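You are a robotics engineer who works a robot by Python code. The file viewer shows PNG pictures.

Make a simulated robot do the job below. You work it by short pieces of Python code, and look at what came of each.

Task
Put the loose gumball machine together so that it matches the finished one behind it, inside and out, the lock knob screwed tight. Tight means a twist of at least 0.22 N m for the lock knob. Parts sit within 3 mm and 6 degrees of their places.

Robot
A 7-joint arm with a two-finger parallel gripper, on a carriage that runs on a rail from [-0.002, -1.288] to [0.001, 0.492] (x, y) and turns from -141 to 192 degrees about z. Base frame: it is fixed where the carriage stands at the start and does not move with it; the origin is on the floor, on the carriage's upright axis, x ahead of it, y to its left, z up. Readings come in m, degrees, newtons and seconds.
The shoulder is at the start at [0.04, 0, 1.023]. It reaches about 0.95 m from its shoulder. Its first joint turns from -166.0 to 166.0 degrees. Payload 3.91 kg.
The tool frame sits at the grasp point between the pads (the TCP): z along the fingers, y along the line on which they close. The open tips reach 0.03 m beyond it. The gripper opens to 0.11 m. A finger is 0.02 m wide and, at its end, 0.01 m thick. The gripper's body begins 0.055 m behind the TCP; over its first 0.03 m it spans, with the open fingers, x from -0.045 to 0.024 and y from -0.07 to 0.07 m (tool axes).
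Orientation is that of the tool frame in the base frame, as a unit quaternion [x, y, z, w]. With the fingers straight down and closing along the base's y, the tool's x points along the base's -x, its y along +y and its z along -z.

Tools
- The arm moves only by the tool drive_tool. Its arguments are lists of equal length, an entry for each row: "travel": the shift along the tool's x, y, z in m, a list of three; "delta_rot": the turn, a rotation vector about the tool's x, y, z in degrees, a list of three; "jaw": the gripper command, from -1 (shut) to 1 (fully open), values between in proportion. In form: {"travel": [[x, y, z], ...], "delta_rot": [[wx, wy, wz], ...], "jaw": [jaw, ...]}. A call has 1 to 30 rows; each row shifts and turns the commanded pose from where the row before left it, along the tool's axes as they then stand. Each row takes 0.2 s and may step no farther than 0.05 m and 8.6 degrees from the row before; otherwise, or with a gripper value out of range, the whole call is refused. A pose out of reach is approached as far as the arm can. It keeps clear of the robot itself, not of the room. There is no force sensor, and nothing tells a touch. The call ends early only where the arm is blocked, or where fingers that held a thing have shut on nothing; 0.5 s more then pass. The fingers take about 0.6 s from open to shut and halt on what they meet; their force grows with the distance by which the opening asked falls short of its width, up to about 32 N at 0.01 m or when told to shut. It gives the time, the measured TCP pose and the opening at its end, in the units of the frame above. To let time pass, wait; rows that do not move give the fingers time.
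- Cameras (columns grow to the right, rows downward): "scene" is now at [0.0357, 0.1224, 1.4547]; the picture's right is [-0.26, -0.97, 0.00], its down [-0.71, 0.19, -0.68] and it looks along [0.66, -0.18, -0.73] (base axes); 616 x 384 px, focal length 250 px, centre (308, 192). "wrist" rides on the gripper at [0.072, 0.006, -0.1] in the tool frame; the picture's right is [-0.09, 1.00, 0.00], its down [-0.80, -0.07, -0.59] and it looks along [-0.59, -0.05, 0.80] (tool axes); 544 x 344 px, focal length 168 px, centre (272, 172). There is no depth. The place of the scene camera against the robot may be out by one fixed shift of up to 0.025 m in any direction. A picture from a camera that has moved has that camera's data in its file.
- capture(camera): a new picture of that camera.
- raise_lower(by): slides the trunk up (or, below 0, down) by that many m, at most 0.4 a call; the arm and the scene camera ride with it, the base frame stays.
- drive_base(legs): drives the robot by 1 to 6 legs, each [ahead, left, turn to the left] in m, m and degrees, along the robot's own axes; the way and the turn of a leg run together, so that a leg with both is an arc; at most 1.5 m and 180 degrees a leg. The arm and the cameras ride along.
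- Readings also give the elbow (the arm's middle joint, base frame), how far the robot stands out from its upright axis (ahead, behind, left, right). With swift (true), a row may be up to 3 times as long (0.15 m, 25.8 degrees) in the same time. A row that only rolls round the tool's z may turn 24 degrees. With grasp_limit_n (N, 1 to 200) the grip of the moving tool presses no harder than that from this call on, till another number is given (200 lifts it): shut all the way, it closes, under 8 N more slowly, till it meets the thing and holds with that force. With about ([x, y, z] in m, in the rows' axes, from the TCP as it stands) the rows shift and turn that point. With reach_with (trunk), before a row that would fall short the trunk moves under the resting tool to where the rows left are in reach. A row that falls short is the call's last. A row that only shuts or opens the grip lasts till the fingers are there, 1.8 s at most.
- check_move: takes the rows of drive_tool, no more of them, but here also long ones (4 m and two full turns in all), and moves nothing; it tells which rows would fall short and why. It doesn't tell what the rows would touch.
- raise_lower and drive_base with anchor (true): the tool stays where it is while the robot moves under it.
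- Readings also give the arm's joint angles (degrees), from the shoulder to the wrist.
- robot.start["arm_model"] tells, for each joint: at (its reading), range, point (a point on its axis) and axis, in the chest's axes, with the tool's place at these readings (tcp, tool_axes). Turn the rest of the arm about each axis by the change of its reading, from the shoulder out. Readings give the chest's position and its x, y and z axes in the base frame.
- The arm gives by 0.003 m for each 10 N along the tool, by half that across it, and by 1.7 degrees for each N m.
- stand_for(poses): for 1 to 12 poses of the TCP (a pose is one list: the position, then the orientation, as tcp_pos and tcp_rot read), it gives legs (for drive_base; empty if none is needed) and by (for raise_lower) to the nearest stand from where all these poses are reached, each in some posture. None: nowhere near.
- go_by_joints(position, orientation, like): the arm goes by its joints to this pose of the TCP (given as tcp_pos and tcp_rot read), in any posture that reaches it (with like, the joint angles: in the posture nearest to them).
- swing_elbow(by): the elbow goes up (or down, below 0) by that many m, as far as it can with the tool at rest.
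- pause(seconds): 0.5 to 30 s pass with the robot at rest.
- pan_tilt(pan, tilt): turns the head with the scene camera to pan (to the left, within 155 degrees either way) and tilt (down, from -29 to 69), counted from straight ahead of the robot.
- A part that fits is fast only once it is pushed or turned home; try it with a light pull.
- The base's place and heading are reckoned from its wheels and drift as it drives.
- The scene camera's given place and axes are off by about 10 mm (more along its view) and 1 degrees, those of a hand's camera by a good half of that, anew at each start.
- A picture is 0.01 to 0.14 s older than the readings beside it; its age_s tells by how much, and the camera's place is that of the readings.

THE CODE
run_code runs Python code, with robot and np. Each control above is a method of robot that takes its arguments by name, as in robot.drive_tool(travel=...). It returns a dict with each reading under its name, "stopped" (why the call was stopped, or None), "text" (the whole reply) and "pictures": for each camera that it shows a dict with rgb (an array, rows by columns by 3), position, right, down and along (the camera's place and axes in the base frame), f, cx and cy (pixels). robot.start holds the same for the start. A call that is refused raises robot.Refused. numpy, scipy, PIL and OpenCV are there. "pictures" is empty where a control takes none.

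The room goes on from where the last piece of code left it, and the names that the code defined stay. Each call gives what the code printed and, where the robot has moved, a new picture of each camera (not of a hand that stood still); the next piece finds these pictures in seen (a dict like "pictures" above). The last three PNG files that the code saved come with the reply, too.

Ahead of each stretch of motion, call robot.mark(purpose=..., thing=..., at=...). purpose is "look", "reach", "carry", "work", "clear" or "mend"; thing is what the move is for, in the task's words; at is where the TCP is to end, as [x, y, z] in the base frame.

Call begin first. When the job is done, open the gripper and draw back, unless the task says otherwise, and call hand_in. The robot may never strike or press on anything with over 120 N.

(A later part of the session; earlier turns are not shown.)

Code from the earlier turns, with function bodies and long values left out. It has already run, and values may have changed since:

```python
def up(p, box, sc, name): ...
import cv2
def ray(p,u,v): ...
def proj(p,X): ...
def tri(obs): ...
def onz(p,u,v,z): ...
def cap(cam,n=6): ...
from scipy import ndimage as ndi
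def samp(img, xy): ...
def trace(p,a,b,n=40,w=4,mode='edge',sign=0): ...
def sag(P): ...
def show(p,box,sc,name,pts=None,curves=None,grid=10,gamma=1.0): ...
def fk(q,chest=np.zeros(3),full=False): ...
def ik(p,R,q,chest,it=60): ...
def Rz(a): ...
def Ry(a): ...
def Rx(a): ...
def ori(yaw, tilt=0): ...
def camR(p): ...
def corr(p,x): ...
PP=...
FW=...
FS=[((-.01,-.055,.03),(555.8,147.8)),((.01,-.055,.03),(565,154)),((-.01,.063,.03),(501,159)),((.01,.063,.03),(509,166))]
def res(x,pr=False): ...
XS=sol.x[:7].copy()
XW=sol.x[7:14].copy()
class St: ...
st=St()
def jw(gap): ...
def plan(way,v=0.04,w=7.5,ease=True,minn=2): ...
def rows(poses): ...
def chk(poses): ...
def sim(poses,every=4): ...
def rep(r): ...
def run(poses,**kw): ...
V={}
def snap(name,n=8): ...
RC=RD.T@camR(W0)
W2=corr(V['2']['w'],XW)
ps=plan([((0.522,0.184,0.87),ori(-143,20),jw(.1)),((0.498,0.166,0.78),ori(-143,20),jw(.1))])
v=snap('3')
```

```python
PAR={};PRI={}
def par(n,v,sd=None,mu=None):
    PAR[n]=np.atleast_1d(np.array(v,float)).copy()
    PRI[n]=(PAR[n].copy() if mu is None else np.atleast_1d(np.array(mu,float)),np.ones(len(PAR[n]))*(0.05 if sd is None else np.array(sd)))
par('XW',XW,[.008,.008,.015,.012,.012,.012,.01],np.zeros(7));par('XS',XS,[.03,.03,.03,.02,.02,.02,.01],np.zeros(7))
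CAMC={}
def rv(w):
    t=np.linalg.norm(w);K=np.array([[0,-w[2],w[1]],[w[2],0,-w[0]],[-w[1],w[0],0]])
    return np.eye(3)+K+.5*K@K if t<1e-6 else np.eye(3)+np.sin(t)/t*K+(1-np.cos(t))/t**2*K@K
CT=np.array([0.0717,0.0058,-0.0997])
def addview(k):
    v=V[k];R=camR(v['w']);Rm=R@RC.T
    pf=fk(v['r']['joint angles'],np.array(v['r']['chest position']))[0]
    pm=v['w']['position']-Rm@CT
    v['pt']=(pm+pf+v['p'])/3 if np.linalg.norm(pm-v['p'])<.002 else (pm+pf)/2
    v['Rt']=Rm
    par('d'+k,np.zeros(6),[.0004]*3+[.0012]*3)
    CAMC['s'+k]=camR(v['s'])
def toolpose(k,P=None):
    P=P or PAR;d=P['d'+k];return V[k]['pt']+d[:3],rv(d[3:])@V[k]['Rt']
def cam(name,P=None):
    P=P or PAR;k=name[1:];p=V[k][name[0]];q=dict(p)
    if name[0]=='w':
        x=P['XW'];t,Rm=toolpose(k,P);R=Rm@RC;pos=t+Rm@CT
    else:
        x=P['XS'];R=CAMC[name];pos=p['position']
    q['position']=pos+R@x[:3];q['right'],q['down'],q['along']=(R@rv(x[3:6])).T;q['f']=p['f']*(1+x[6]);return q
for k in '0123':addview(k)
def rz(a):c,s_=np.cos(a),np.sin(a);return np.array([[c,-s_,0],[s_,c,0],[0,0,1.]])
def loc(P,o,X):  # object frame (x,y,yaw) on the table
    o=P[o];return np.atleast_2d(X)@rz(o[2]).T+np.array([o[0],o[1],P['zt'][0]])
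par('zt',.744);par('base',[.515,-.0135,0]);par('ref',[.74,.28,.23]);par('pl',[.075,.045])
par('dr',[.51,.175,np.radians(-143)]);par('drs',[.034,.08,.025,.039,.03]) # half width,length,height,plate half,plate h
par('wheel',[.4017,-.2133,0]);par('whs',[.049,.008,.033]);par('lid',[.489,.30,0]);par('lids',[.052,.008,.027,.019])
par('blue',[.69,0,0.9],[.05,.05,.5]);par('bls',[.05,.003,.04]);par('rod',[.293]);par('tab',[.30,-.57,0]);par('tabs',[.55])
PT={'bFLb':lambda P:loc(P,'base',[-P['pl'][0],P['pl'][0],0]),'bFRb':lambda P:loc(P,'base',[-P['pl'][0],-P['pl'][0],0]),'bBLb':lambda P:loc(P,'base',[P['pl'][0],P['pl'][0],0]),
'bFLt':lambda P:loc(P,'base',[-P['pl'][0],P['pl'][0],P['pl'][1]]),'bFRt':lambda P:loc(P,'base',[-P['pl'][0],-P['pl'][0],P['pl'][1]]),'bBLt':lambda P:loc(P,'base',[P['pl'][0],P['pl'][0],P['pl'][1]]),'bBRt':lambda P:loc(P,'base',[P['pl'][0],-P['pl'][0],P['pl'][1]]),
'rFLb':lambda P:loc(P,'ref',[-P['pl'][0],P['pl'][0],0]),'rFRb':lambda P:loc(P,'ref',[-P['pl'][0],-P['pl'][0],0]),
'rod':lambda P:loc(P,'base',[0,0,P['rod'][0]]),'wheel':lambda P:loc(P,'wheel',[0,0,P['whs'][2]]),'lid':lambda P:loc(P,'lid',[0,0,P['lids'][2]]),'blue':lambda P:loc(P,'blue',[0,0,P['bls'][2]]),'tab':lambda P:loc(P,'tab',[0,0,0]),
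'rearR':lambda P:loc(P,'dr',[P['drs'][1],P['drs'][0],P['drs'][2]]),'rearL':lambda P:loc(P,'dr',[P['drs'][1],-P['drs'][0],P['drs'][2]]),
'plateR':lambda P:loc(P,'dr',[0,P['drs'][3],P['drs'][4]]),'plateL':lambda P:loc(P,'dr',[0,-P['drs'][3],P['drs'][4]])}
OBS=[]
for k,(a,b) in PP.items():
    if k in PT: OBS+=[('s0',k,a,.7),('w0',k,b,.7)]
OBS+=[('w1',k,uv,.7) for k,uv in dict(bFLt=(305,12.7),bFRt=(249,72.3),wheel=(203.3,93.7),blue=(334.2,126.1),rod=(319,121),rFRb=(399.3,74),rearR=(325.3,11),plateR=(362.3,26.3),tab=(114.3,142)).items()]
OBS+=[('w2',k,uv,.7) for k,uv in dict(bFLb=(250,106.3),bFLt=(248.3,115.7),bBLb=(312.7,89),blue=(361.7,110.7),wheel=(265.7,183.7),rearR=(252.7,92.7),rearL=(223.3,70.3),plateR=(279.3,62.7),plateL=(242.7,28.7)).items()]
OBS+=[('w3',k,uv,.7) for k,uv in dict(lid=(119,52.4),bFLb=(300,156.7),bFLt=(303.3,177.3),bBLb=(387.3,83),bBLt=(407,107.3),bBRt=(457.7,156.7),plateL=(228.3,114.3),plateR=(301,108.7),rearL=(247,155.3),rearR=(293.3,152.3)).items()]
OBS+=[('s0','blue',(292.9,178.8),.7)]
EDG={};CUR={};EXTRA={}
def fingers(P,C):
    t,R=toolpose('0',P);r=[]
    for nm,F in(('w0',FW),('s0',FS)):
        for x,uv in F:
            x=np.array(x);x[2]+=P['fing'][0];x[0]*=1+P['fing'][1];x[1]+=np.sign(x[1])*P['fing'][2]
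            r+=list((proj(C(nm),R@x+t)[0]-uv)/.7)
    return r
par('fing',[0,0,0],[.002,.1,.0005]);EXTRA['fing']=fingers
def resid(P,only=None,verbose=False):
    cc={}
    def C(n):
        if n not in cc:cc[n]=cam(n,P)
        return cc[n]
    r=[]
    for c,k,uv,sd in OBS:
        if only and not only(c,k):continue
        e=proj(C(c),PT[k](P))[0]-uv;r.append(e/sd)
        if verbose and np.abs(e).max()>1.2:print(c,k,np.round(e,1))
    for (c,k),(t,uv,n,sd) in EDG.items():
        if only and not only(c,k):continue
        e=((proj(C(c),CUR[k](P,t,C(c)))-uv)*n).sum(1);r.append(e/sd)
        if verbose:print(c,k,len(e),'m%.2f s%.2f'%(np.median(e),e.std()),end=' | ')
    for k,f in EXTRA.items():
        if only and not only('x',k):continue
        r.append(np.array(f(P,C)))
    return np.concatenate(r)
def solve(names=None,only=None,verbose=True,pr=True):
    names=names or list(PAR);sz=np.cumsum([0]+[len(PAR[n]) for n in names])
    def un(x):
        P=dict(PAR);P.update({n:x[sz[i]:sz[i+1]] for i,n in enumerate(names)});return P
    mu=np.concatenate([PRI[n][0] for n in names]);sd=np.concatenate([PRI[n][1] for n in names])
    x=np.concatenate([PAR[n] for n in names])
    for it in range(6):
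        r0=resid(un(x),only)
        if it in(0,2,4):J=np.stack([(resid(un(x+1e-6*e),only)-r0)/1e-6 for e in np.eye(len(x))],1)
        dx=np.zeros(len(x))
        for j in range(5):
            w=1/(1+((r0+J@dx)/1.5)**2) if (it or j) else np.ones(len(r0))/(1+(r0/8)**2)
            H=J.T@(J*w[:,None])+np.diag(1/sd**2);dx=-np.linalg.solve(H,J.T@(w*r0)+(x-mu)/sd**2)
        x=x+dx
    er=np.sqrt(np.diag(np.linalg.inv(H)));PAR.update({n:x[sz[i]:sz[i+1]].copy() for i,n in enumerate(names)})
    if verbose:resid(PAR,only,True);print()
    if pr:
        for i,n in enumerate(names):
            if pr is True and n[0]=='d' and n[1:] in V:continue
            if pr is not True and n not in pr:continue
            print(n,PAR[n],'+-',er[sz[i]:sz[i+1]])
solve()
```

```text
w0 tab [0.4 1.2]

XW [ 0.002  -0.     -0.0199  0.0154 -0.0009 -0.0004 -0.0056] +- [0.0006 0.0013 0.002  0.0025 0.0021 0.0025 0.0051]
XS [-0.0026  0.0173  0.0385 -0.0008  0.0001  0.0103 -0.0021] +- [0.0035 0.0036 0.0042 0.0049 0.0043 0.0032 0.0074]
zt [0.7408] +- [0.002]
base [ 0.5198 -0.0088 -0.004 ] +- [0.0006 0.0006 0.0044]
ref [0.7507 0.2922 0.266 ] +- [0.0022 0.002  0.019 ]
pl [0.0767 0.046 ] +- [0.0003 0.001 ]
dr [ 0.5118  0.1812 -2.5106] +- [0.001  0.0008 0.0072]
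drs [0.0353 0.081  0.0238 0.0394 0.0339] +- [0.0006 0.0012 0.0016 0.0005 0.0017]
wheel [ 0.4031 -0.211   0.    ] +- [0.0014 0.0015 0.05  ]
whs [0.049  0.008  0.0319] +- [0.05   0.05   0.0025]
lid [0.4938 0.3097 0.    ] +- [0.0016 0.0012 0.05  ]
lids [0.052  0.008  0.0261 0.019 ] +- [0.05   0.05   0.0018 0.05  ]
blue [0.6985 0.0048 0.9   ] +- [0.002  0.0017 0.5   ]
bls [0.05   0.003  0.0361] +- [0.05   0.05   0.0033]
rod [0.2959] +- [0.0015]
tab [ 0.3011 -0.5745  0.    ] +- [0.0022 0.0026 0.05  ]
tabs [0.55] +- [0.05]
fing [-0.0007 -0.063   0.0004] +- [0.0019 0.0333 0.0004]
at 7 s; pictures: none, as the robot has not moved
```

```python
def circ(o,r,z):
    def f(P,t,C=None):
        rr=r(P);return loc(P,o,np.stack([rr*np.cos(t),rr*np.sin(t),np.full(len(t),z(P))],1))
    f.closed=True;return f
def seg(a,b):
    def f(P,t,C=None):
        A=a(P).reshape(3);B=b(P).reshape(3);return A+t[:,None]*(B-A)
    f.closed=False;return f
G=lambda n,i=0:(lambda P:P[n][i])
par('neck',[.0525,.0605,.136]);par('collar',[.067,.122]);par('body',[.0725,.108]);par('floor',[.115]);par('lidh',[.005]);par('whh',[.008,.014]);par('bli',[.046])
CUR.update(neck_i=circ('base',G('neck',0),G('neck',2)),neck_o=circ('base',G('neck',1),G('neck',2)),collar=circ('base',G('collar',0),G('collar',1)),body=circ('base',G('body',0),G('body',1)),floor=circ('base',G('neck',0),G('floor')),
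 wh_o=circ('wheel',G('whs',0),G('whs',1)),wh_h=circ('wheel',G('whh',0),G('whs',2)),lid_o=circ('lid',G('lids',0),G('lids',1)),lid_b=circ('lid',G('lids',0),lambda P:0),lid_hub=circ('lid',G('lids',3),G('lids',2)),lid_h=circ('lid',G('lidh'),G('lids',2)),
 bl_o=circ('blue',G('bls',0),G('bls',1)),bl_i=circ('blue',G('bli'),G('bls',1)),
 tfront=seg(lambda P:loc(P,'tab',[0,0,0]),lambda P:loc(P,'tab',[0,1.1,0])),tback=seg(lambda P:loc(P,'tab',[P['tabs'][0],0,0]),lambda P:loc(P,'tab',[P['tabs'][0],1.1,0])),tright=seg(lambda P:loc(P,'tab',[0,0,0]),lambda P:loc(P,'tab',[.55,0,0])))
for a,b in [('bFLb','bFRb'),('bFLb','bBLb'),('bFLt','bFRt'),('bFLt','bBLt'),('bBLt','bBRt'),('bFRt','bBRt')]: CUR[a+b]=seg(PT[a],PT[b])
def ovl(c,names,box,sc,fn,gamma=1,grid=10):
    C=cam(c);cs=[]
    for k in names:
        X=CUR[k](PAR,np.linspace(0,2*np.pi if CUR[k].closed else 1,100),C);X=X[(X-C['position'])@C['along']>.02];cs.append(proj(C,X))
    pts=[q for (cc,k),e in EDG.items() if cc==c and k in names for q in e[1]]
    show(C,box,sc,fn,pts=pts,curves=cs,gamma=gamma,grid=grid)
BN=['neck_i','neck_o','collar','body','floor']
ovl('w1',BN,(240,5,350,130),8,'a.png');ovl('w2',BN,(240,82,335,200),9,'b.png');ovl('w3',BN,(290,75,490,240),6,'c.png',gamma=.7)
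```

```text
at 7 s; pictures: a.png, b.png, c.png
```

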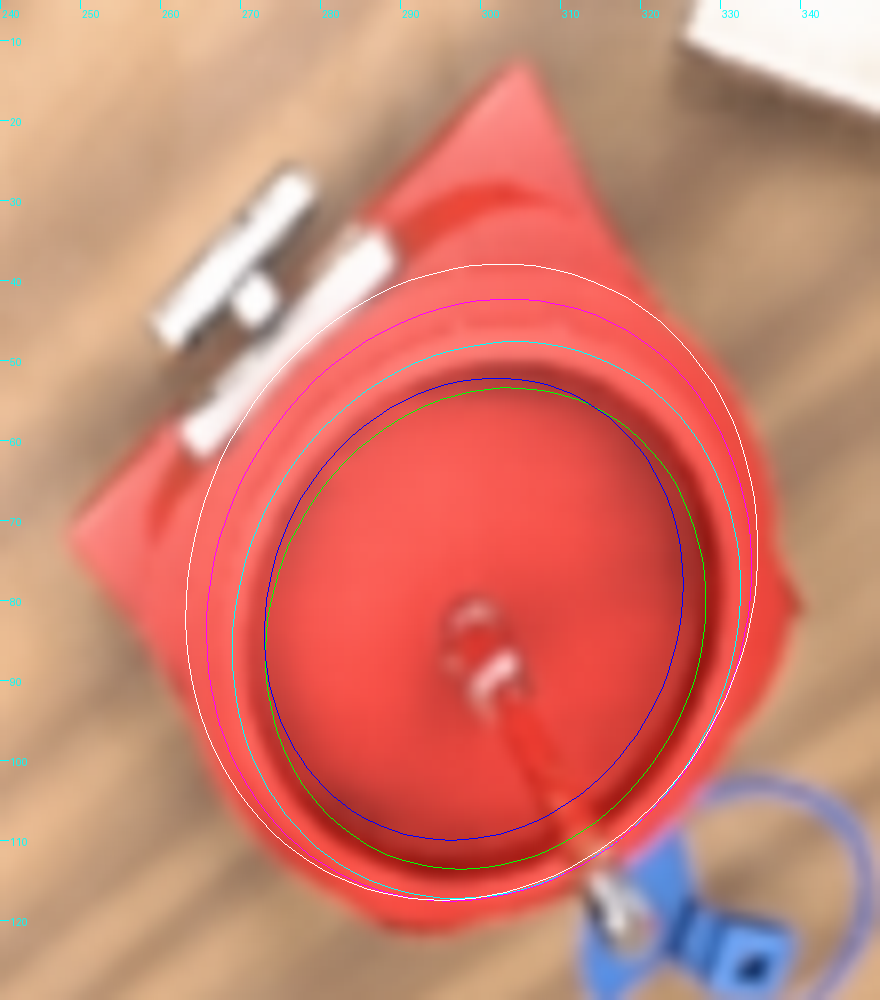

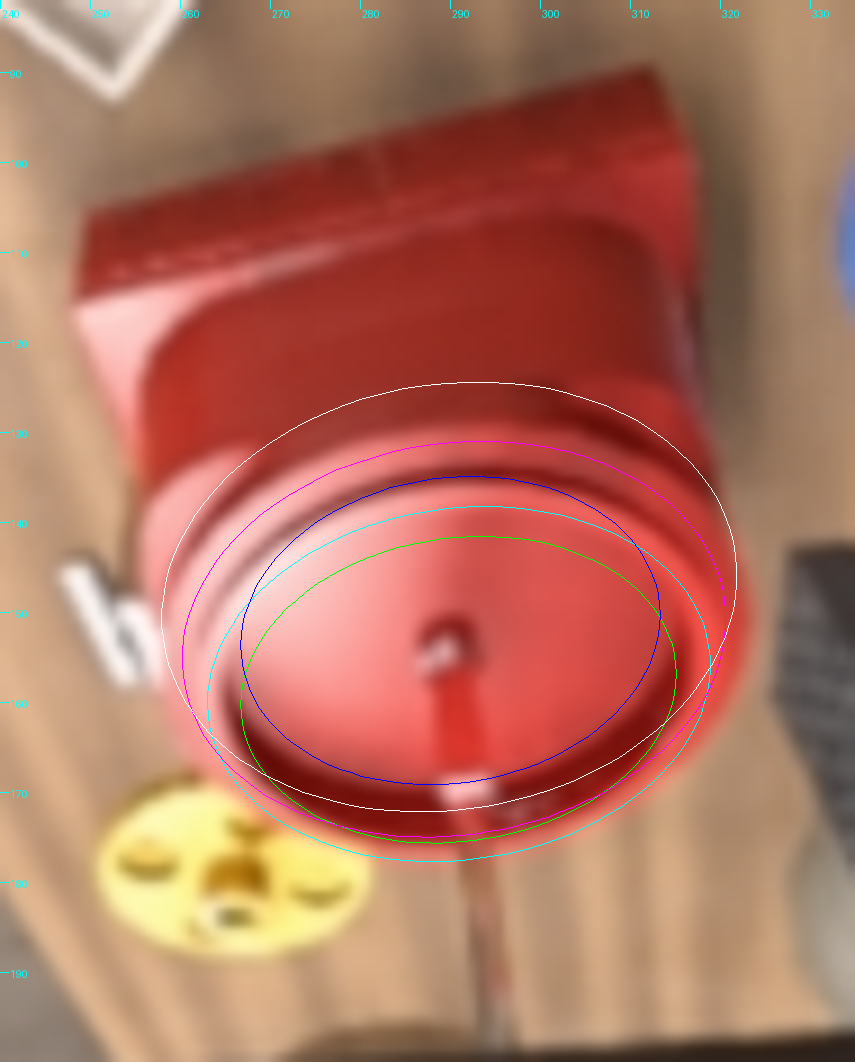

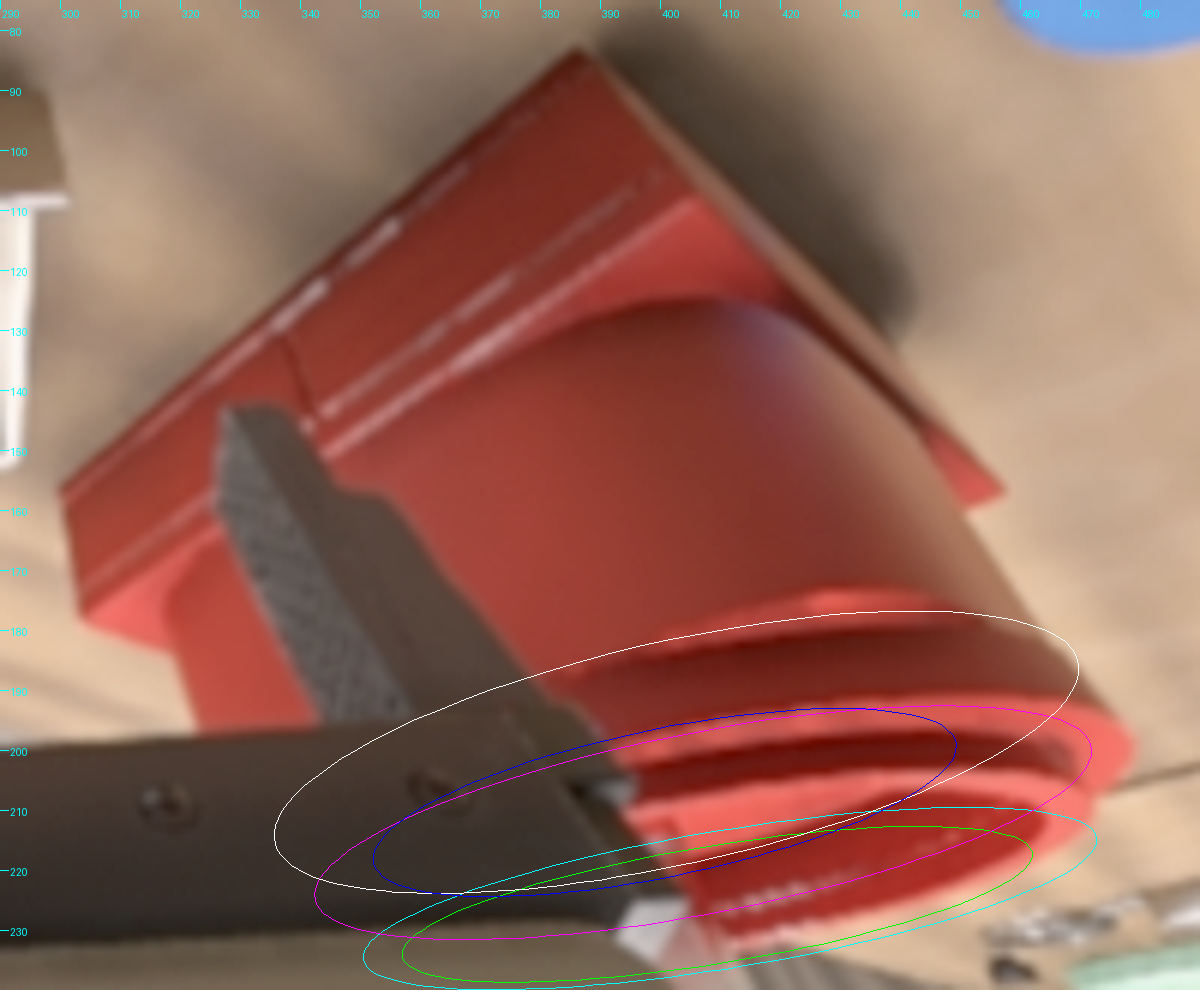

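```python
from matplotlib.path import Path as MPath
```

```text
Traceback (most recent call last):
  File "code18", line 2, in <module>
    from matplotlib.path import Path as MPath
ModuleNotFoundError: No module named 'matplotlib'
at 7 s; pictures: none, as the robot has not moved
```

```python
GM=np.zeros((344,544),np.uint8)
cv2.fillPoly(GM,[np.array([(98,344),(98,305),(138,232),(156,204),(166,203),(187,169),(207,150),(215,150),(220,168),(204,203),(342,195),(325,160),(326,141),(338,141),(355,157),(380,191),(388,192),(405,225),(443,300),(443,344)])],1)
GM=cv2.dilate(GM,np.ones((7,7),np.uint8))
CH=dict(red=np.array([1,-1.3,0]),yel=np.array([.3,1,-1.]),blu=np.array([-1,0,1.]),lum=np.array([.5,.3,.2]),R=np.array([1.,0,0]))
DET={}
def detect(c,k,rng=None,ch=None,sg=1,w=2.5,n=None,sd=.5,thr=6,mask=True,keep=None):
    """sg=+1: channel is higher inside the curve (closed); rng in degrees or 0..1"""
    DET[(c,k)]=dict(rng=rng,ch=ch,sg=sg,n=n,sd=sd,thr=thr,mask=mask,keep=keep)
    C=cam(c);f=CUR[k]
    if rng is None:rng=[(0,360)] if f.closed else [(0.03,.97)]
    if not isinstance(rng,list):rng=[rng]
    t=np.concatenate([np.linspace(a,b,300) for a,b in rng]);t=np.radians(t) if f.closed else t
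    X=f(PAR,t,C);ok=(X-C['position'])@C['along']>.02;t=t[ok];uv=proj(C,X[ok]);H,Wd=C['rgb'].shape[:2]
    ok=(uv[:,0]>3)&(uv[:,0]<Wd-3)&(uv[:,1]>3)&(uv[:,1]<H-3);t=t[ok];uv=uv[ok]
    if c[0]=='w' and mask and len(t): ok=GM[uv[:,1].astype(int),uv[:,0].astype(int)]==0;t=t[ok];uv=uv[ok]
    if keep is not None and len(t): ok=keep(uv[:,0],uv[:,1]);t=t[ok];uv=uv[ok]
    if len(t)<2:EDG.pop((c,k),None);return
    ln=np.r_[0,np.cumsum(np.minimum(np.linalg.norm(np.diff(uv,axis=0),axis=1),8))];m=n or int(np.clip(ln[-1]/3,3,30))
    idx=np.unique(np.searchsorted(ln,np.linspace(0,ln[-1]-1e-6,m)));t=t[idx];uv=uv[idx]
    d=proj(C,f(PAR,t+1e-3,C))-uv;d/=np.linalg.norm(d,axis=1)[:,None];nn=np.stack([-d[:,1],d[:,0]],1)
    if f.closed:
        c0=proj(C,f(PAR,np.array([0,np.pi]),C).mean(0))[0];nn*=np.sign(((uv-c0)*nn).sum(1))[:,None]
    ts=np.arange(-w-2,w+2.01,.1);out=[]
    pr=np.mean([samp(C['rgb'],uv[:,None]+d[:,None]*j+ts[None,:,None]*nn[:,None]) for j in(-1,0,1)],0)
    g=ndi.gaussian_filter1d(pr,5,axis=1,order=1)*10
    g=np.linalg.norm(g,axis=2) if ch is None else (-sg*g@CH[ch] if sg else np.abs(g@CH[ch]))
    g=g[:,20:-20];ts=ts[20:-20];j=g.argmax(1);ok=(j>0)&(j<len(ts)-1)&(g.max(1)>thr)
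    if ok.sum()<1:EDG.pop((c,k),None);return
    EDG[(c,k)]=(t[ok],(uv+nn*ts[j][:,None])[ok],nn[ok],sd)
def redet(w=1.5,only=None):
    for (c,k),a in list(DET.items()):
        if only is None or only(c,k):detect(c,k,w=w,**a)
PAR['neck'][:]=[.056,.063,.132];PAR['collar'][:]=[.072,.123];PAR['floor'][:]=.112
for c in['w0','w1','w2','w3','s0']:
    detect(c,'tfront',w=3);
for c in['w1','w2']:detect(c,'tback',w=6)
for c in['w0','w1','s0']:detect(c,'tright',w=1.5)
detect('w1','neck_i',None,'R',-1);detect('w0','neck_i',(-20,130),'R',-1);detect('w2','neck_i',(-170,-10),'R',-1);detect('w3','neck_i',None,'R',-1);detect('s0','neck_i',(-100,70),'R',-1)
detect('w3','neck_o',(10,100),'R',1);detect('w2','neck_o',(40,140),'R',1,w=1.5);detect('s0','neck_o',(110,220),'R',1,w=1.2);detect('w2','neck_o',(-100,-50),'red',1);detect('w3','neck_o',(-100,-30),'red',1)
detect('w1','collar',[(-25,25),(-115,-65),(65,110)],'red');detect('w3','collar',(10,100),'R',1);detect('w2','collar',(40,140),'R',1,w=1.5);detect('s0','collar',(110,160),'R',1,w=1.2)
detect('w1','wh_o',None,'yel');detect('w0','wh_o',(-60,130),'yel');detect('w2','wh_o',(-190,-20),'yel');detect('s0','wh_o',None,'lum')
detect('w3','lid_hub',(-70,50),'R',1,w=4);detect('w3','lid_h',None,'R',-1,w=3);detect('w3','lid_o',(100,250),'red',1,w=6);detect('w0','lid_o',(-10,140),'red');detect('s0','lid_o',(-60,100),'red')
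detect('w2','bl_o',None,'blu',w=3,keep=lambda u,v:np.hypot(u-364,v-112)>8);detect('w1','bl_o',(-110,130),'blu',w=3);detect('w3','bl_o',None,'blu',w=5);detect('s0','bl_o',(-50,110),'blu',w=2)
for c,k,rg in[('w3','bFLbbBLb',None),('w2','bFLbbBLb',None),('s0','bFLbbFRb',None),('w0','bFLbbFRb',None),('w1','bFLtbFRt',[(0.03,.28),(.72,.97)]),('w1','bFLtbBLt',(.03,.25)),('w1','bFRtbBRt',(.03,.25)),('s0','bFLbbBLb',(.05,.7))]:detect(c,k,rg,'red',0)
solve(verbose=False,pr=False);redet(2.5);solve(verbose=False,pr=False);redet();solve()
ovl('w3',list(CUR),(0,0,544,260),3,'a.png');ovl('w1',list(CUR),(100,0,450,200),4.5,'b.png')
```

```text
s0 tab [1.9 0.8]
w3 bFLt [-0.   1.3]
w0 tfront 30 m0.10 s0.16 | w1 tfront 22 m-0.01 s0.43 | w2 tfront 30 m-0.07 s0.25 | w3 tfront 27 m-0.13 s0.24 | s0 tfront 30 m0.12 s0.09 | w1 tback 11 m0.22 s0.56 | w2 tback 12 m-0.15 s0.69 | w0 tright 22 m-0.09 s0.12 | w1 tright 22 m-0.02 s0.08 | s0 tright 30 m0.00 s0.09 | w1 neck_i 30 m-0.05 s0.21 | w0 neck_i 15 m-0.01 s0.15 | w2 neck_i 18 m0.08 s0.15 | w3 neck_i 23 m0.20 s0.32 | s0 neck_i 16 m-0.08 s0.11 | w3 neck_o 17 m-0.02 s0.40 | w2 neck_o 7 m-0.28 s0.22 | s0 neck_o 13 m0.11 s0.09 | w1 collar 28 m-0.00 s0.19 | w3 collar 25 m-0.01 s0.16 | w2 collar 20 m-0.07 s0.13 | s0 collar 7 m0.01 s0.13 | w1 wh_o 17 m-0.33 s0.20 | w0 wh_o 16 m0.06 s0.15 | w2 wh_o 12 m-0.05 s0.17 | s0 wh_o 30 m0.13 s0.13 | w3 lid_hub 21 m-0.09 s0.28 | w3 lid_h 12 m0.01 s0.20 | w3 lid_o 30 m-0.10 s0.35 | w0 lid_o 14 m0.08 s0.18 | s0 lid_o 15 m0.02 s0.16 | w2 bl_o 10 m0.05 s0.14 | w1 bl_o 15 m-0.03 s0.11 | s0 bl_o 9 m0.04 s0.16 | w3 bFLbbBLb 30 m-0.09 s0.14 | w2 bFLbbBLb 20 m-0.02 s0.09 | s0 bFLbbFRb 15 m0.00 s0.07 | w0 bFLbbFRb 14 m0.33 s0.21 | w1 bFLtbFRt 12 m-1.49 s0.77 | w1 bFLtbBLt 6 m0.52 s0.19 | w1 bFRtbBRt 5 m-0.46 s0.13 | s0 bFLbbBLb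 8 m-0.15 s0.16 | 
XW [ 0.0015  0.0003 -0.0206  0.0146 -0.0007 -0.0023 -0.0071] +- [0.0005 0.0011 0.0014 0.0011 0.0014 0.0015 0.0024]
XS [-0.0041  0.0168  0.0403 -0.0009  0.0023  0.0098 -0.0068] +- [0.0019 0.0017 0.0028 0.0017 0.0022 0.0014 0.0041]
zt [0.7393] +- [0.0015]
base [ 0.5193 -0.0094 -0.0006] +- [0.0004 0.0004 0.0029]
ref [0.752  0.2931 0.2633] +- [0.0018 0.0018 0.0182]
pl [0.0774 0.0481] +- [0.0002 0.0007]
dr [ 0.5108  0.1815 -2.5085] +- [0.0009 0.0007 0.007 ]
drs [0.0356 0.0814 0.0252 0.0398 0.0348] +- [0.0006 0.0012 0.0013 0.0005 0.0013]
wheel [ 0.4034 -0.2122  0.0004] +- [0.0007 0.0006 0.05  ]
whs [0.0563 0.0133 0.0333] +- [0.0002 0.0007 0.002 ]
lid [0.4928 0.3106 0.0004] +- [0.0009 0.0008 0.05  ]
lids [0.0518 0.0121 0.028  0.0179] +- [0.0004 0.0007 0.0006 0.0002]
blue [0.6989 0.0044 0.9397] +- [0.0012 0.0009 0.4922]
bls [0.0571 0.0009 0.0364] +- [0.0005 0.0018 0.0023]
rod [0.298] +- [0.0011]
tab [ 0.2981 -0.5795 -0.002 ] +- [0.0012 0.0011 0.0019]
tabs [0.5557] +- [0.0011]
fing [-0.0015 -0.0574  0.0005] +- [0.0017 0.0338 0.0003]
neck [0.0573 0.0637 0.1333] +- [0.0002 0.0004 0.0004]
collar [0.0729 0.1249] +- [0.0002 0.0004]
body [0.0725 0.108 ] +- [0.05 0.05]
floor [0.115] +- [0.05]
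lidh [0.0042] +- [0.0001]
whh [0.008 0.014] +- [0.05 0.05]
bli [0.046] +- [0.05]
at 7 s; pictures: a.png, b.png
```

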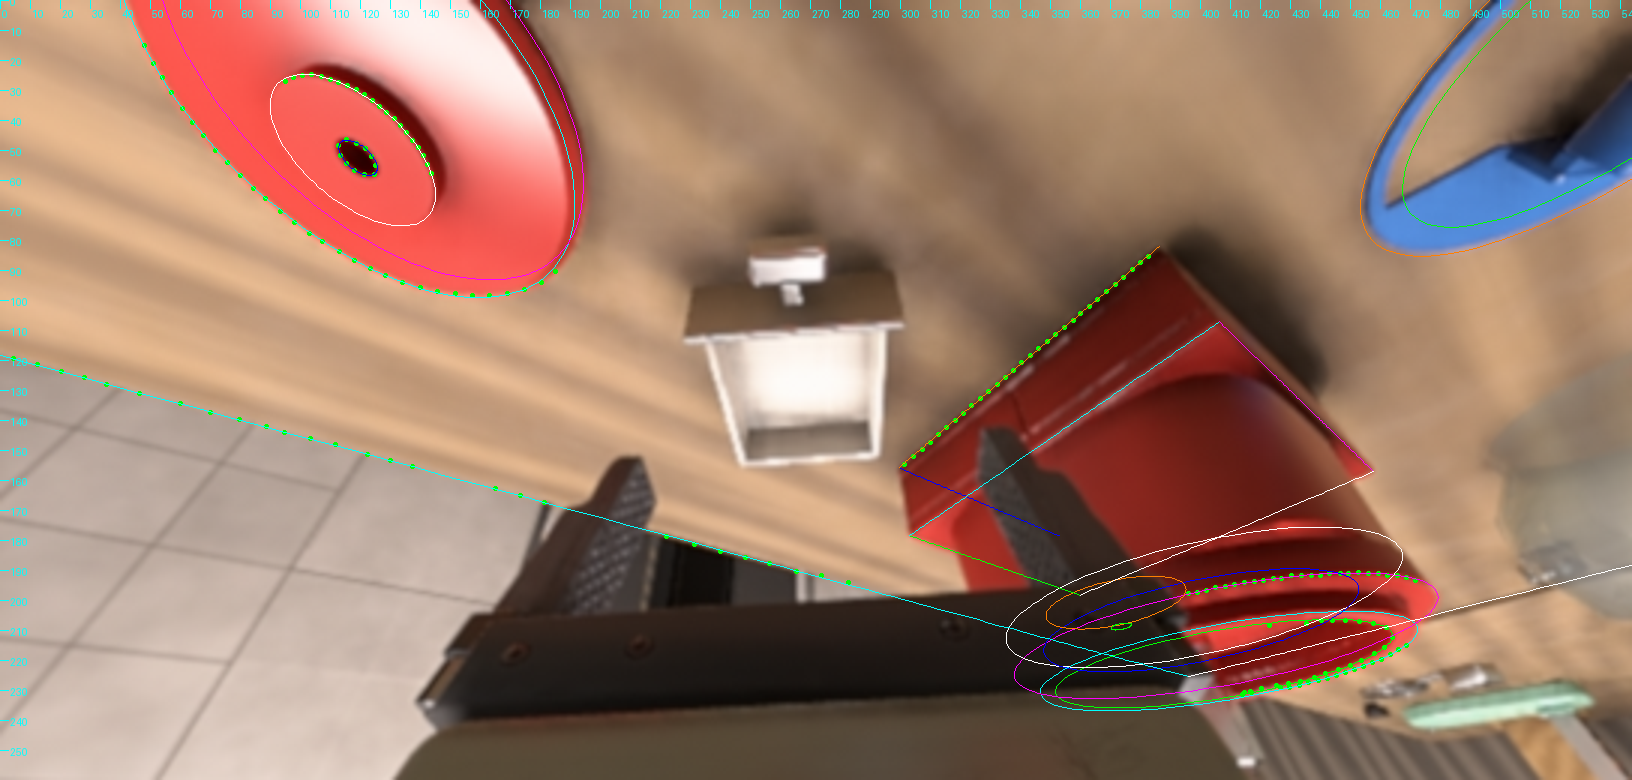

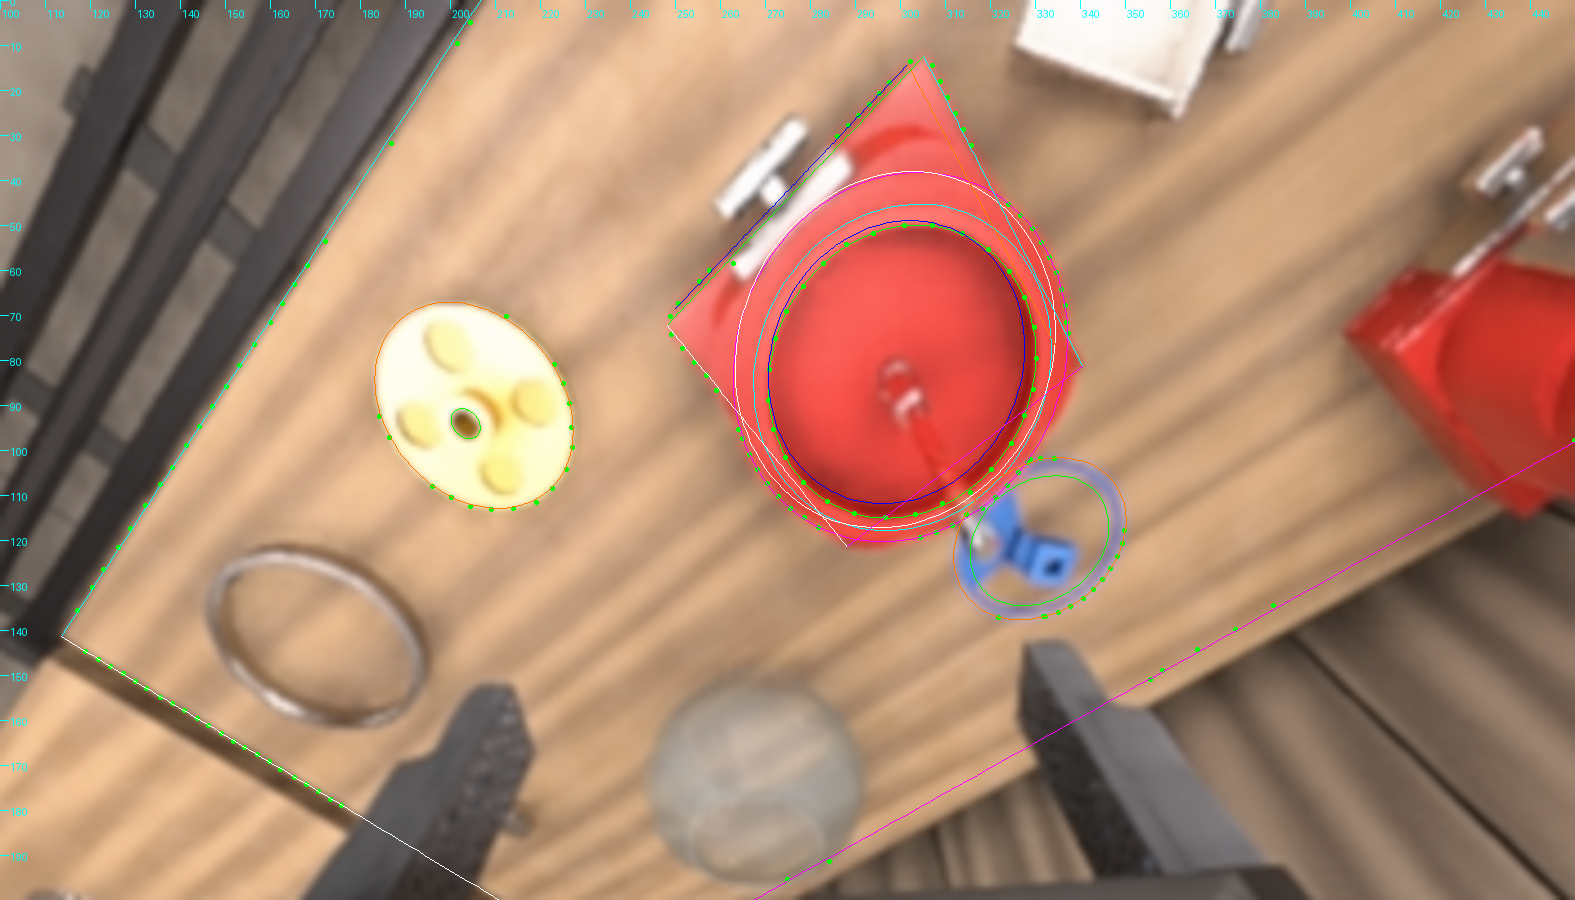

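```python
EDG.pop(('w1','bFLtbFRt'));DET.pop(('w1','bFLtbFRt'))
def box(o,x0,x1,y0,y1,z0,z1):
    c=[(x0,y0),(x1,y0),(x1,y1),(x0,y1),(x0,y0)]
    return [loc(PAR,o,[(x,y,z1) for x,y in c]),loc(PAR,o,[(x,y,z0) for x,y in c])]
C=cam('w3');show(C,(215,70,315,165),10,'a.png',curves=[proj(C,b) for b in box('dr',0,.0814,-.0356,.0356,0,.0252)+box('dr',-.001,.001,-.04,.04,0,.0348)],gamma=1.3)
C=cam('w2');show(C,(215,18,290,100),12,'b.png',curves=[proj(C,b) for b in box('dr',0,.0814,-.0356,.0356,0,.0252)+box('dr',-.001,.001,-.04,.04,0,.0348)],gamma=1.3)
C=cam('s0');show(C,(285,212,347,254),18,'c.png',curves=[proj(C,loc(PAR,'base',[(-.0774,y,z) for y,z in[(-.037,.004),(.037,.004),(.037,.04),(-.037,.04),(-.037,.004)]]))],gamma=.7,grid=5)
print(tri([(cam('w1'),278,27.5),(cam('w2'),248,145),(cam('s0'),311,234.5)]),tri([(cam('w1'),260,46.5),(cam('w2'),254.5,158),(cam('s0'),326.3,231)]))
print(tri([(cam('w3'),262.5,89.5),(cam('w2'),268,35.5)]))
```

```text
(array([0.4239, 0.0135, 0.8196]), [array([-0.2, -0.5]), array([ 0.2, -0.1]), array([ 0. , -0.2])]) (array([ 0.4237, -0.0316,  0.8198]), [array([-0.2,  0. ]), array([-0.2, -0.3]), array([ 0. , -0.3])])
(array([0.5244, 0.1917, 0.7607]), [array([0.3, 0.1]), array([-0.1, -0.2])])
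at 7 s; pictures: a.png, b.png, c.png
```

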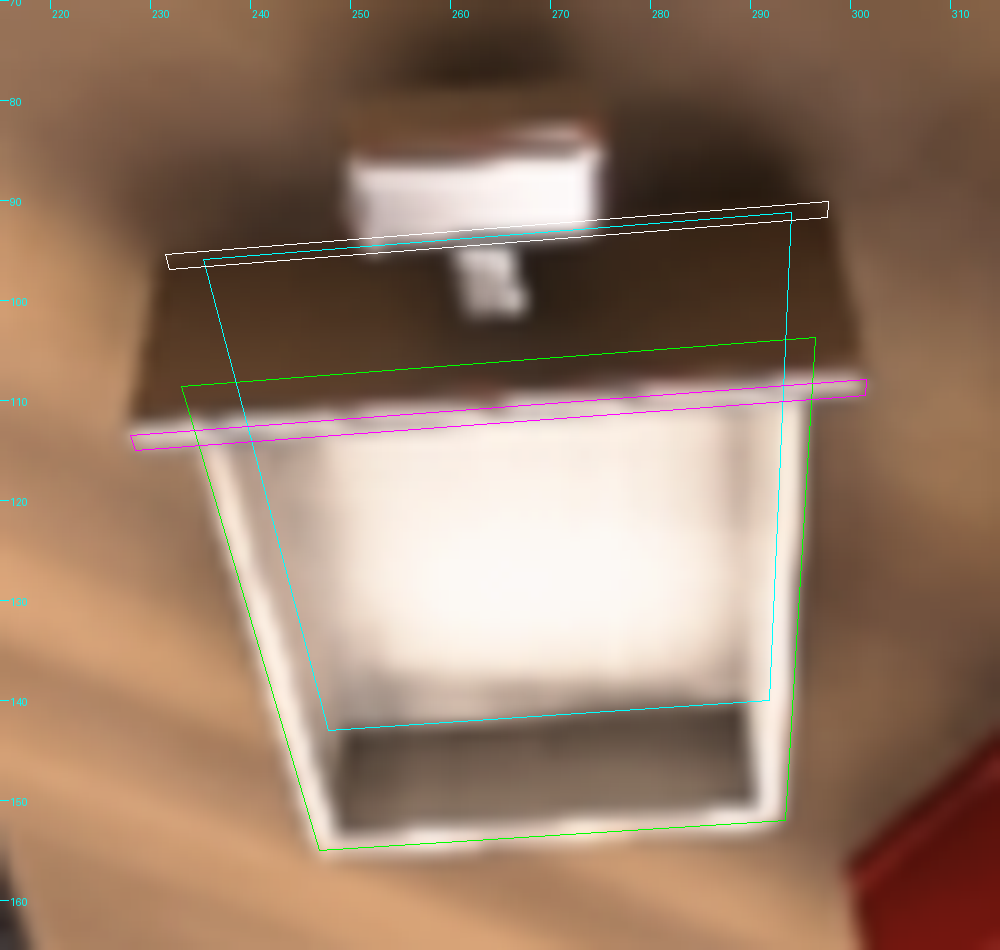

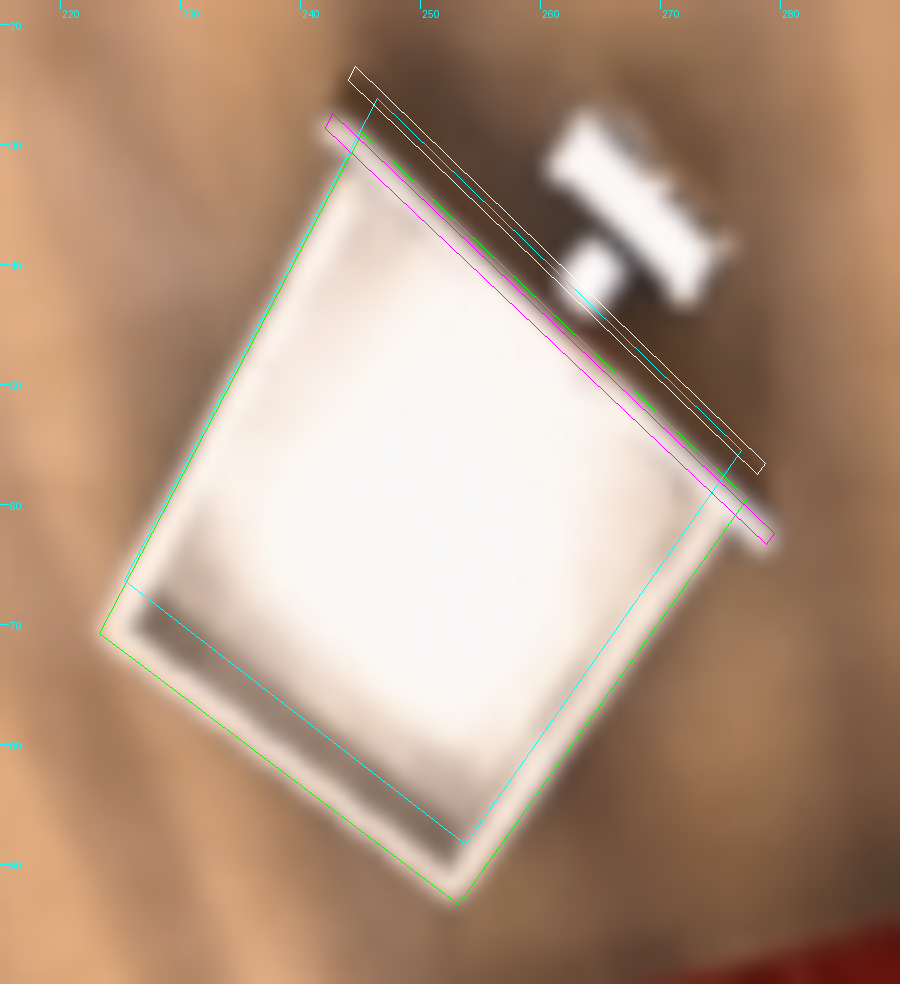

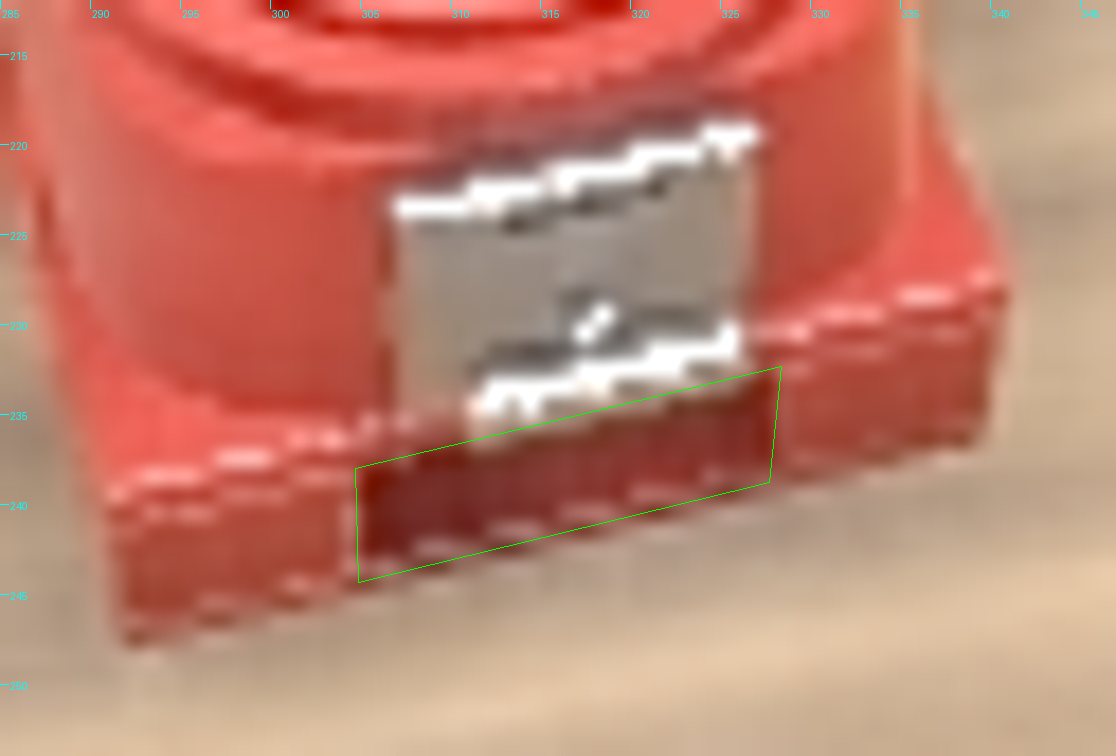

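```python
ZT=PAR['zt'][0]
Rg=ori(np.degrees(PAR['dr'][2]),20)
tip=loc(PAR,'dr',[.0255,0,.009])[0];pg=tip-.03*Rg[:,2];print(pg)
robot.mark(purpose='reach',thing='coin drawer',at=pg.tolist())
ps=plan([(pg,Rg,jw(.095))],v=.025)
ps+=[(pg,Rg,-1)]
r=run(ps,grasp_limit_n=20)
v=snap('4');addview('4');show(v['w'],(122,60,422,260),5,'a.png',grid=20)
```

```text
[0.4985 0.1725 0.7765]
t 10.3 stop None cmd [0.4985 0.1725 0.7765] err mm [0.6 0.6 0.3] deg [-0.02  0.34 -0.21] gap 0.0691
   q [-28.8, 50.6, -8.8, 93.6, 2.5, 55.9, 164.2] chest [0.0001, 0.0004, 1.0228] fk err [ 0.7  0.6 -0.3]
at 10 s; pictures: scene, wrist, a.png
```

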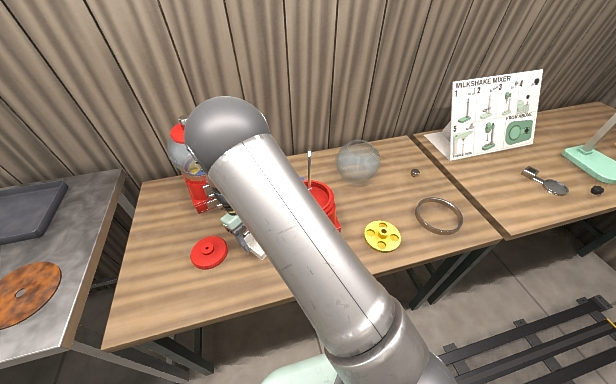

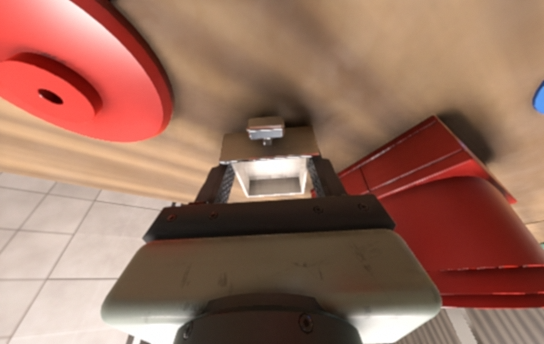

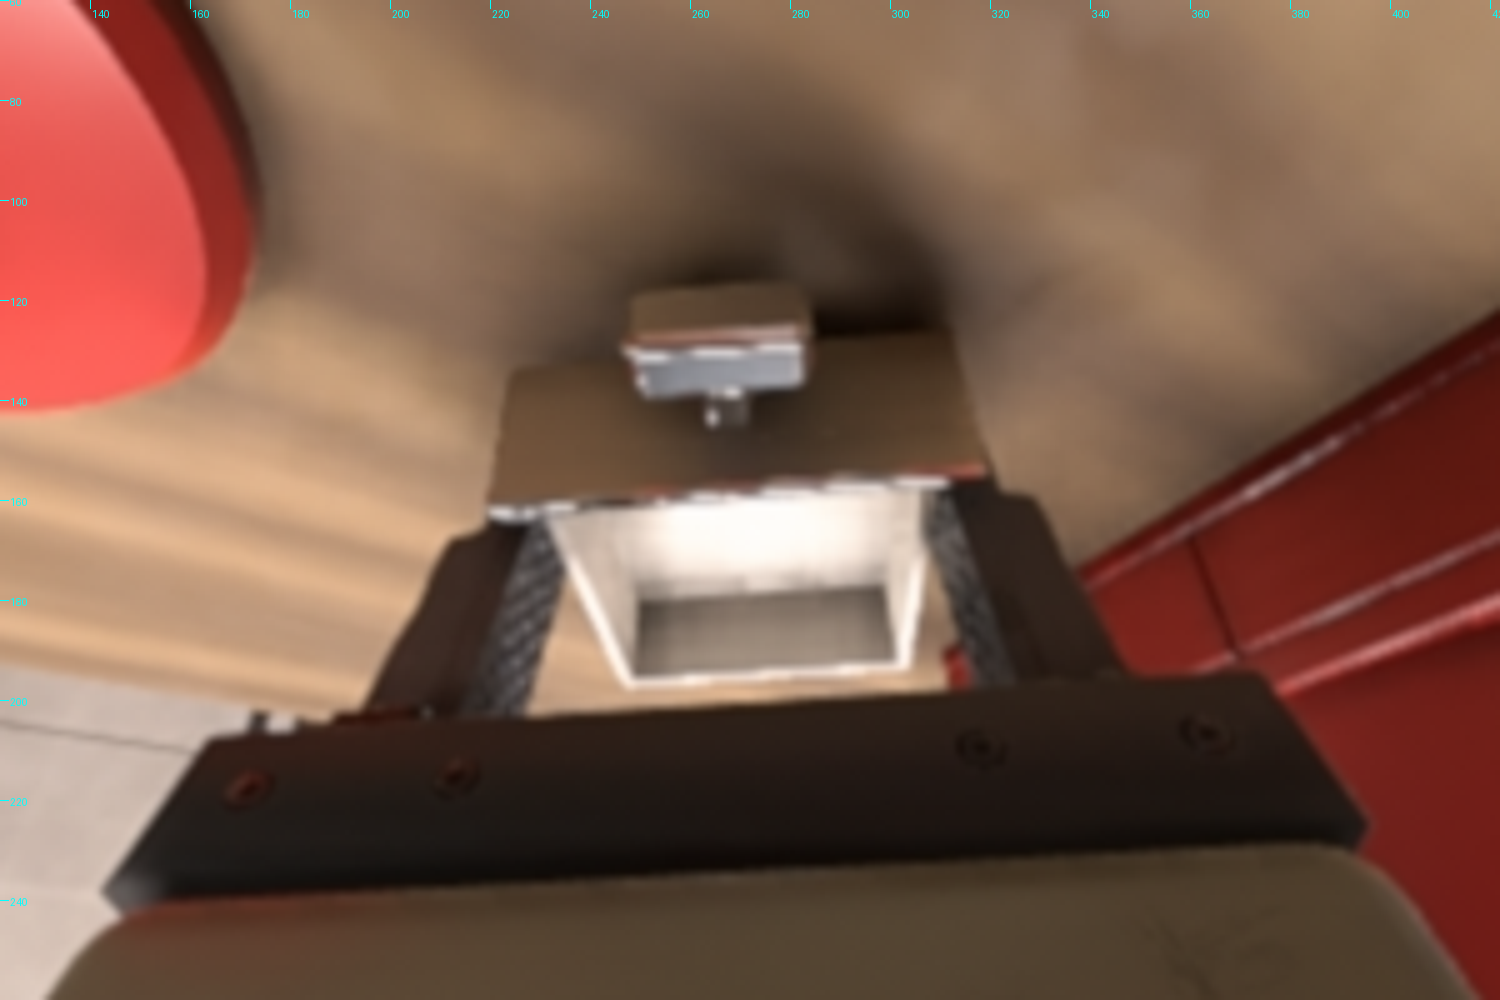

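```python
def sdbox(X,o,c,h):
    Y=(X-loc(PAR,o,c)[0])@rz(PAR[o][2]);q=np.abs(Y)-np.array(h);return np.linalg.norm(np.maximum(q,0),axis=1)+np.minimum(q.max(1),0)
def sdcyl(X,xy,r,z0,z1):
    q=np.stack([np.hypot(X[:,0]-xy[0],X[:,1]-xy[1])-r,np.abs(X[:,2]-ZT-(z0+z1)/2)-(z1-z0)/2],1);return np.linalg.norm(np.maximum(q,0),axis=1)+np.minimum(q.max(1),0)
GL=np.array([.685,-.24])
OB=dict(table=lambda X:np.where(X[:,0]>.29,X[:,2]-ZT,np.hypot(X[:,0]-.29,np.maximum(X[:,2]-ZT,0))),plinth=lambda X:sdbox(X,'base',[0,0,.024],[.0775,.0775,.024]),body=lambda X:np.minimum(sdcyl(X,PAR['base'],.073,0,.125),sdbox(X,'base',[0,0,.04],[.035,.035,.03])-.038),
 neck=lambda X:np.maximum(sdcyl(X,PAR['base'],.0637,0,.1333),.0573-np.hypot(X[:,0]-PAR['base'][0],X[:,1]-PAR['base'][1])),
 coin=lambda X:np.minimum(sdbox(X,'base',[-.075,0,.08],[.006,.031,.03]),sdbox(X,'base',[-.09,0,.076],[.011,.026,.006])),rod=lambda X:sdcyl(X,PAR['base'],.004,0,.298),
 ref=lambda X:np.minimum(sdbox(X,'ref',[-.012,0,.06],[.09,.078,.06]),sdcyl(X,PAR['ref'],.08,0,.31)),wall=lambda X:.86-X[:,0],
 globe=lambda X:np.maximum(np.linalg.norm(X-np.r_[GL,ZT+.062],axis=1)-.078,X[:,2]-ZT-.135),lid=lambda X:sdcyl(X,PAR['lid'],.052,0,.028),wheel=lambda X:sdcyl(X,PAR['wheel'],.056,0,.033),blue=lambda X:sdcyl(X,PAR['blue'],.057,0,.036))
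def bpts(x0,x1,y0,y1,z0,z1,d=.008):
    g=np.stack(np.meshgrid(*[np.linspace(a,b,max(2,int((b-a)/d)+1)) for a,b in((x0,x1),(y0,y1),(z0,z1))],indexing='ij'),-1);m=np.ones(g.shape[:3],bool);m[1:-1,1:-1,1:-1]=False;return g[m]
BODY=np.vstack([bpts(-.024,.024,-.072,.072,-.085,-.055),bpts(-.045,.024,-.02,.02,-.11,-.055),bpts(-.03,.03,-.065,.065,-.125,-.085),bpts(.03,.115,-.015,.027,-.15,-.098)])
def hand(j):
    g=(j+1)*.055/2;return np.vstack([BODY,bpts(-.01,.01,g,g+.009,-.06,.03,.005),bpts(-.01,.01,-g-.009,-g,-.06,.03,.005),bpts(-.01,.01,g,g+.013,-.06,.005),bpts(-.01,.01,-g-.013,-g,-.06,.005)])
def clear(poses,held=None,j=None,skip=()):
    best={};q=np.array(st.last['joint angles']);ch=np.array(st.last['chest position'])
    for i,(p,R,jj) in enumerate(poses):
        q,e=ik(p,R,q,ch);Pj=fk(q,ch,True)[2]
        sets=[('hand',hand(jj if j is None else j)@R.T+p,0),('wrist',np.array([[0,0,z] for z in np.linspace(-.22,-.16,4)])@R.T+p,.055),('arm',np.linspace(Pj[3],Pj[5],12),.06)]
        if held is not None:sets.append(('held',held@R.T+p,0))
        for k,f in OB.items():
            if k in skip:continue
            for nm,X,rad in sets:
                d=f(X).min()-rad
                if d<best.get((k,nm),(.04,))[0]:best[(k,nm)]=(d,i)
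    print(len(poses),'rows;',{a+'/'+b:(round(d*1000),i) for (a,b),(d,i) in best.items()})
heldD=(loc(PAR,'dr',np.vstack([bpts(0,.0814,-.035,.035,0,.028),bpts(-.002,.002,-.04,.04,0,.035)]))-st.p)@st.R
BY=PAR['base'][1]
ps=plan([((0.48,0.175,0.82),ori(-138,20),-1),((0.37,0.13,0.82),ori(-80,20),-1),((0.335,0.01,0.797),ori(-12,20),-1),((0.358,BY,0.785),ori(0,20),-1)])
clear(ps,heldD,jw(.07));sim(ps);print(chk(ps))
```

```text
22 rows; {'table/hand': (14, 21), 'table/held': (9, 21), 'plinth/held': (18, 21), 'ref/hand': (33, 0), 'body/held': (22, 21), 'coin/held': (20, 21), 'neck/held': (31, 21)}
0 [0.492 0.174 0.794] [-30.  48.  -9.  96.   1.  56. 163.] e0.000 elb [0.31 0.15 1.25] wr [0.55 0.22 0.99]
4 [0.433 0.166 0.82 ] [-34.  38.  -7. 111. -10.  48. 152.] e0.000 elb [0.26 0.14 1.3 ] wr [0.46 0.23 1.01]
8 [0.378 0.138 0.82 ] [-38.  30.  -7. 128. -25.  35. 141.] e0.000 elb [0.22 0.14 1.33] wr [0.38 0.21 1.01]
12 [0.354 0.1   0.817] [-42.  26. -14. 141. -47.  20. 134.] e0.000 elb [0.19 0.13 1.35] wr [0.32 0.16 1.01]
16 [0.338 0.044 0.807] [-76.  44. -61. 147. -66. -23. 124.] e0.059 elb [0.14 0.26 1.29] wr [0.31 0.1  1.01]
20 [ 0.351 -0.005  0.788] [-63.  60. -67. 147. -60. -53.  82.] e0.068 elb [0.22 0.28 1.2 ] wr [0.32 0.01 0.98]
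21 [ 0.358 -0.009  0.785] [-61.  61. -67. 147. -60. -56.  78.] e0.053 elb [0.24 0.28 1.19] wr [ 0.32 -0.    0.98]
would fall short: row 16, 17, 18, 19, 20, 21, 22 (row 16: joint 4 at its end (1 is at the shoulder); short by 0.016 m and 7.0 degrees; the last pose is in reach with the trunk moved by 0.1 m; with reach_with the robot looks for a place from which the rows are in reach)
at 10 s; pictures: scene, wrist
```

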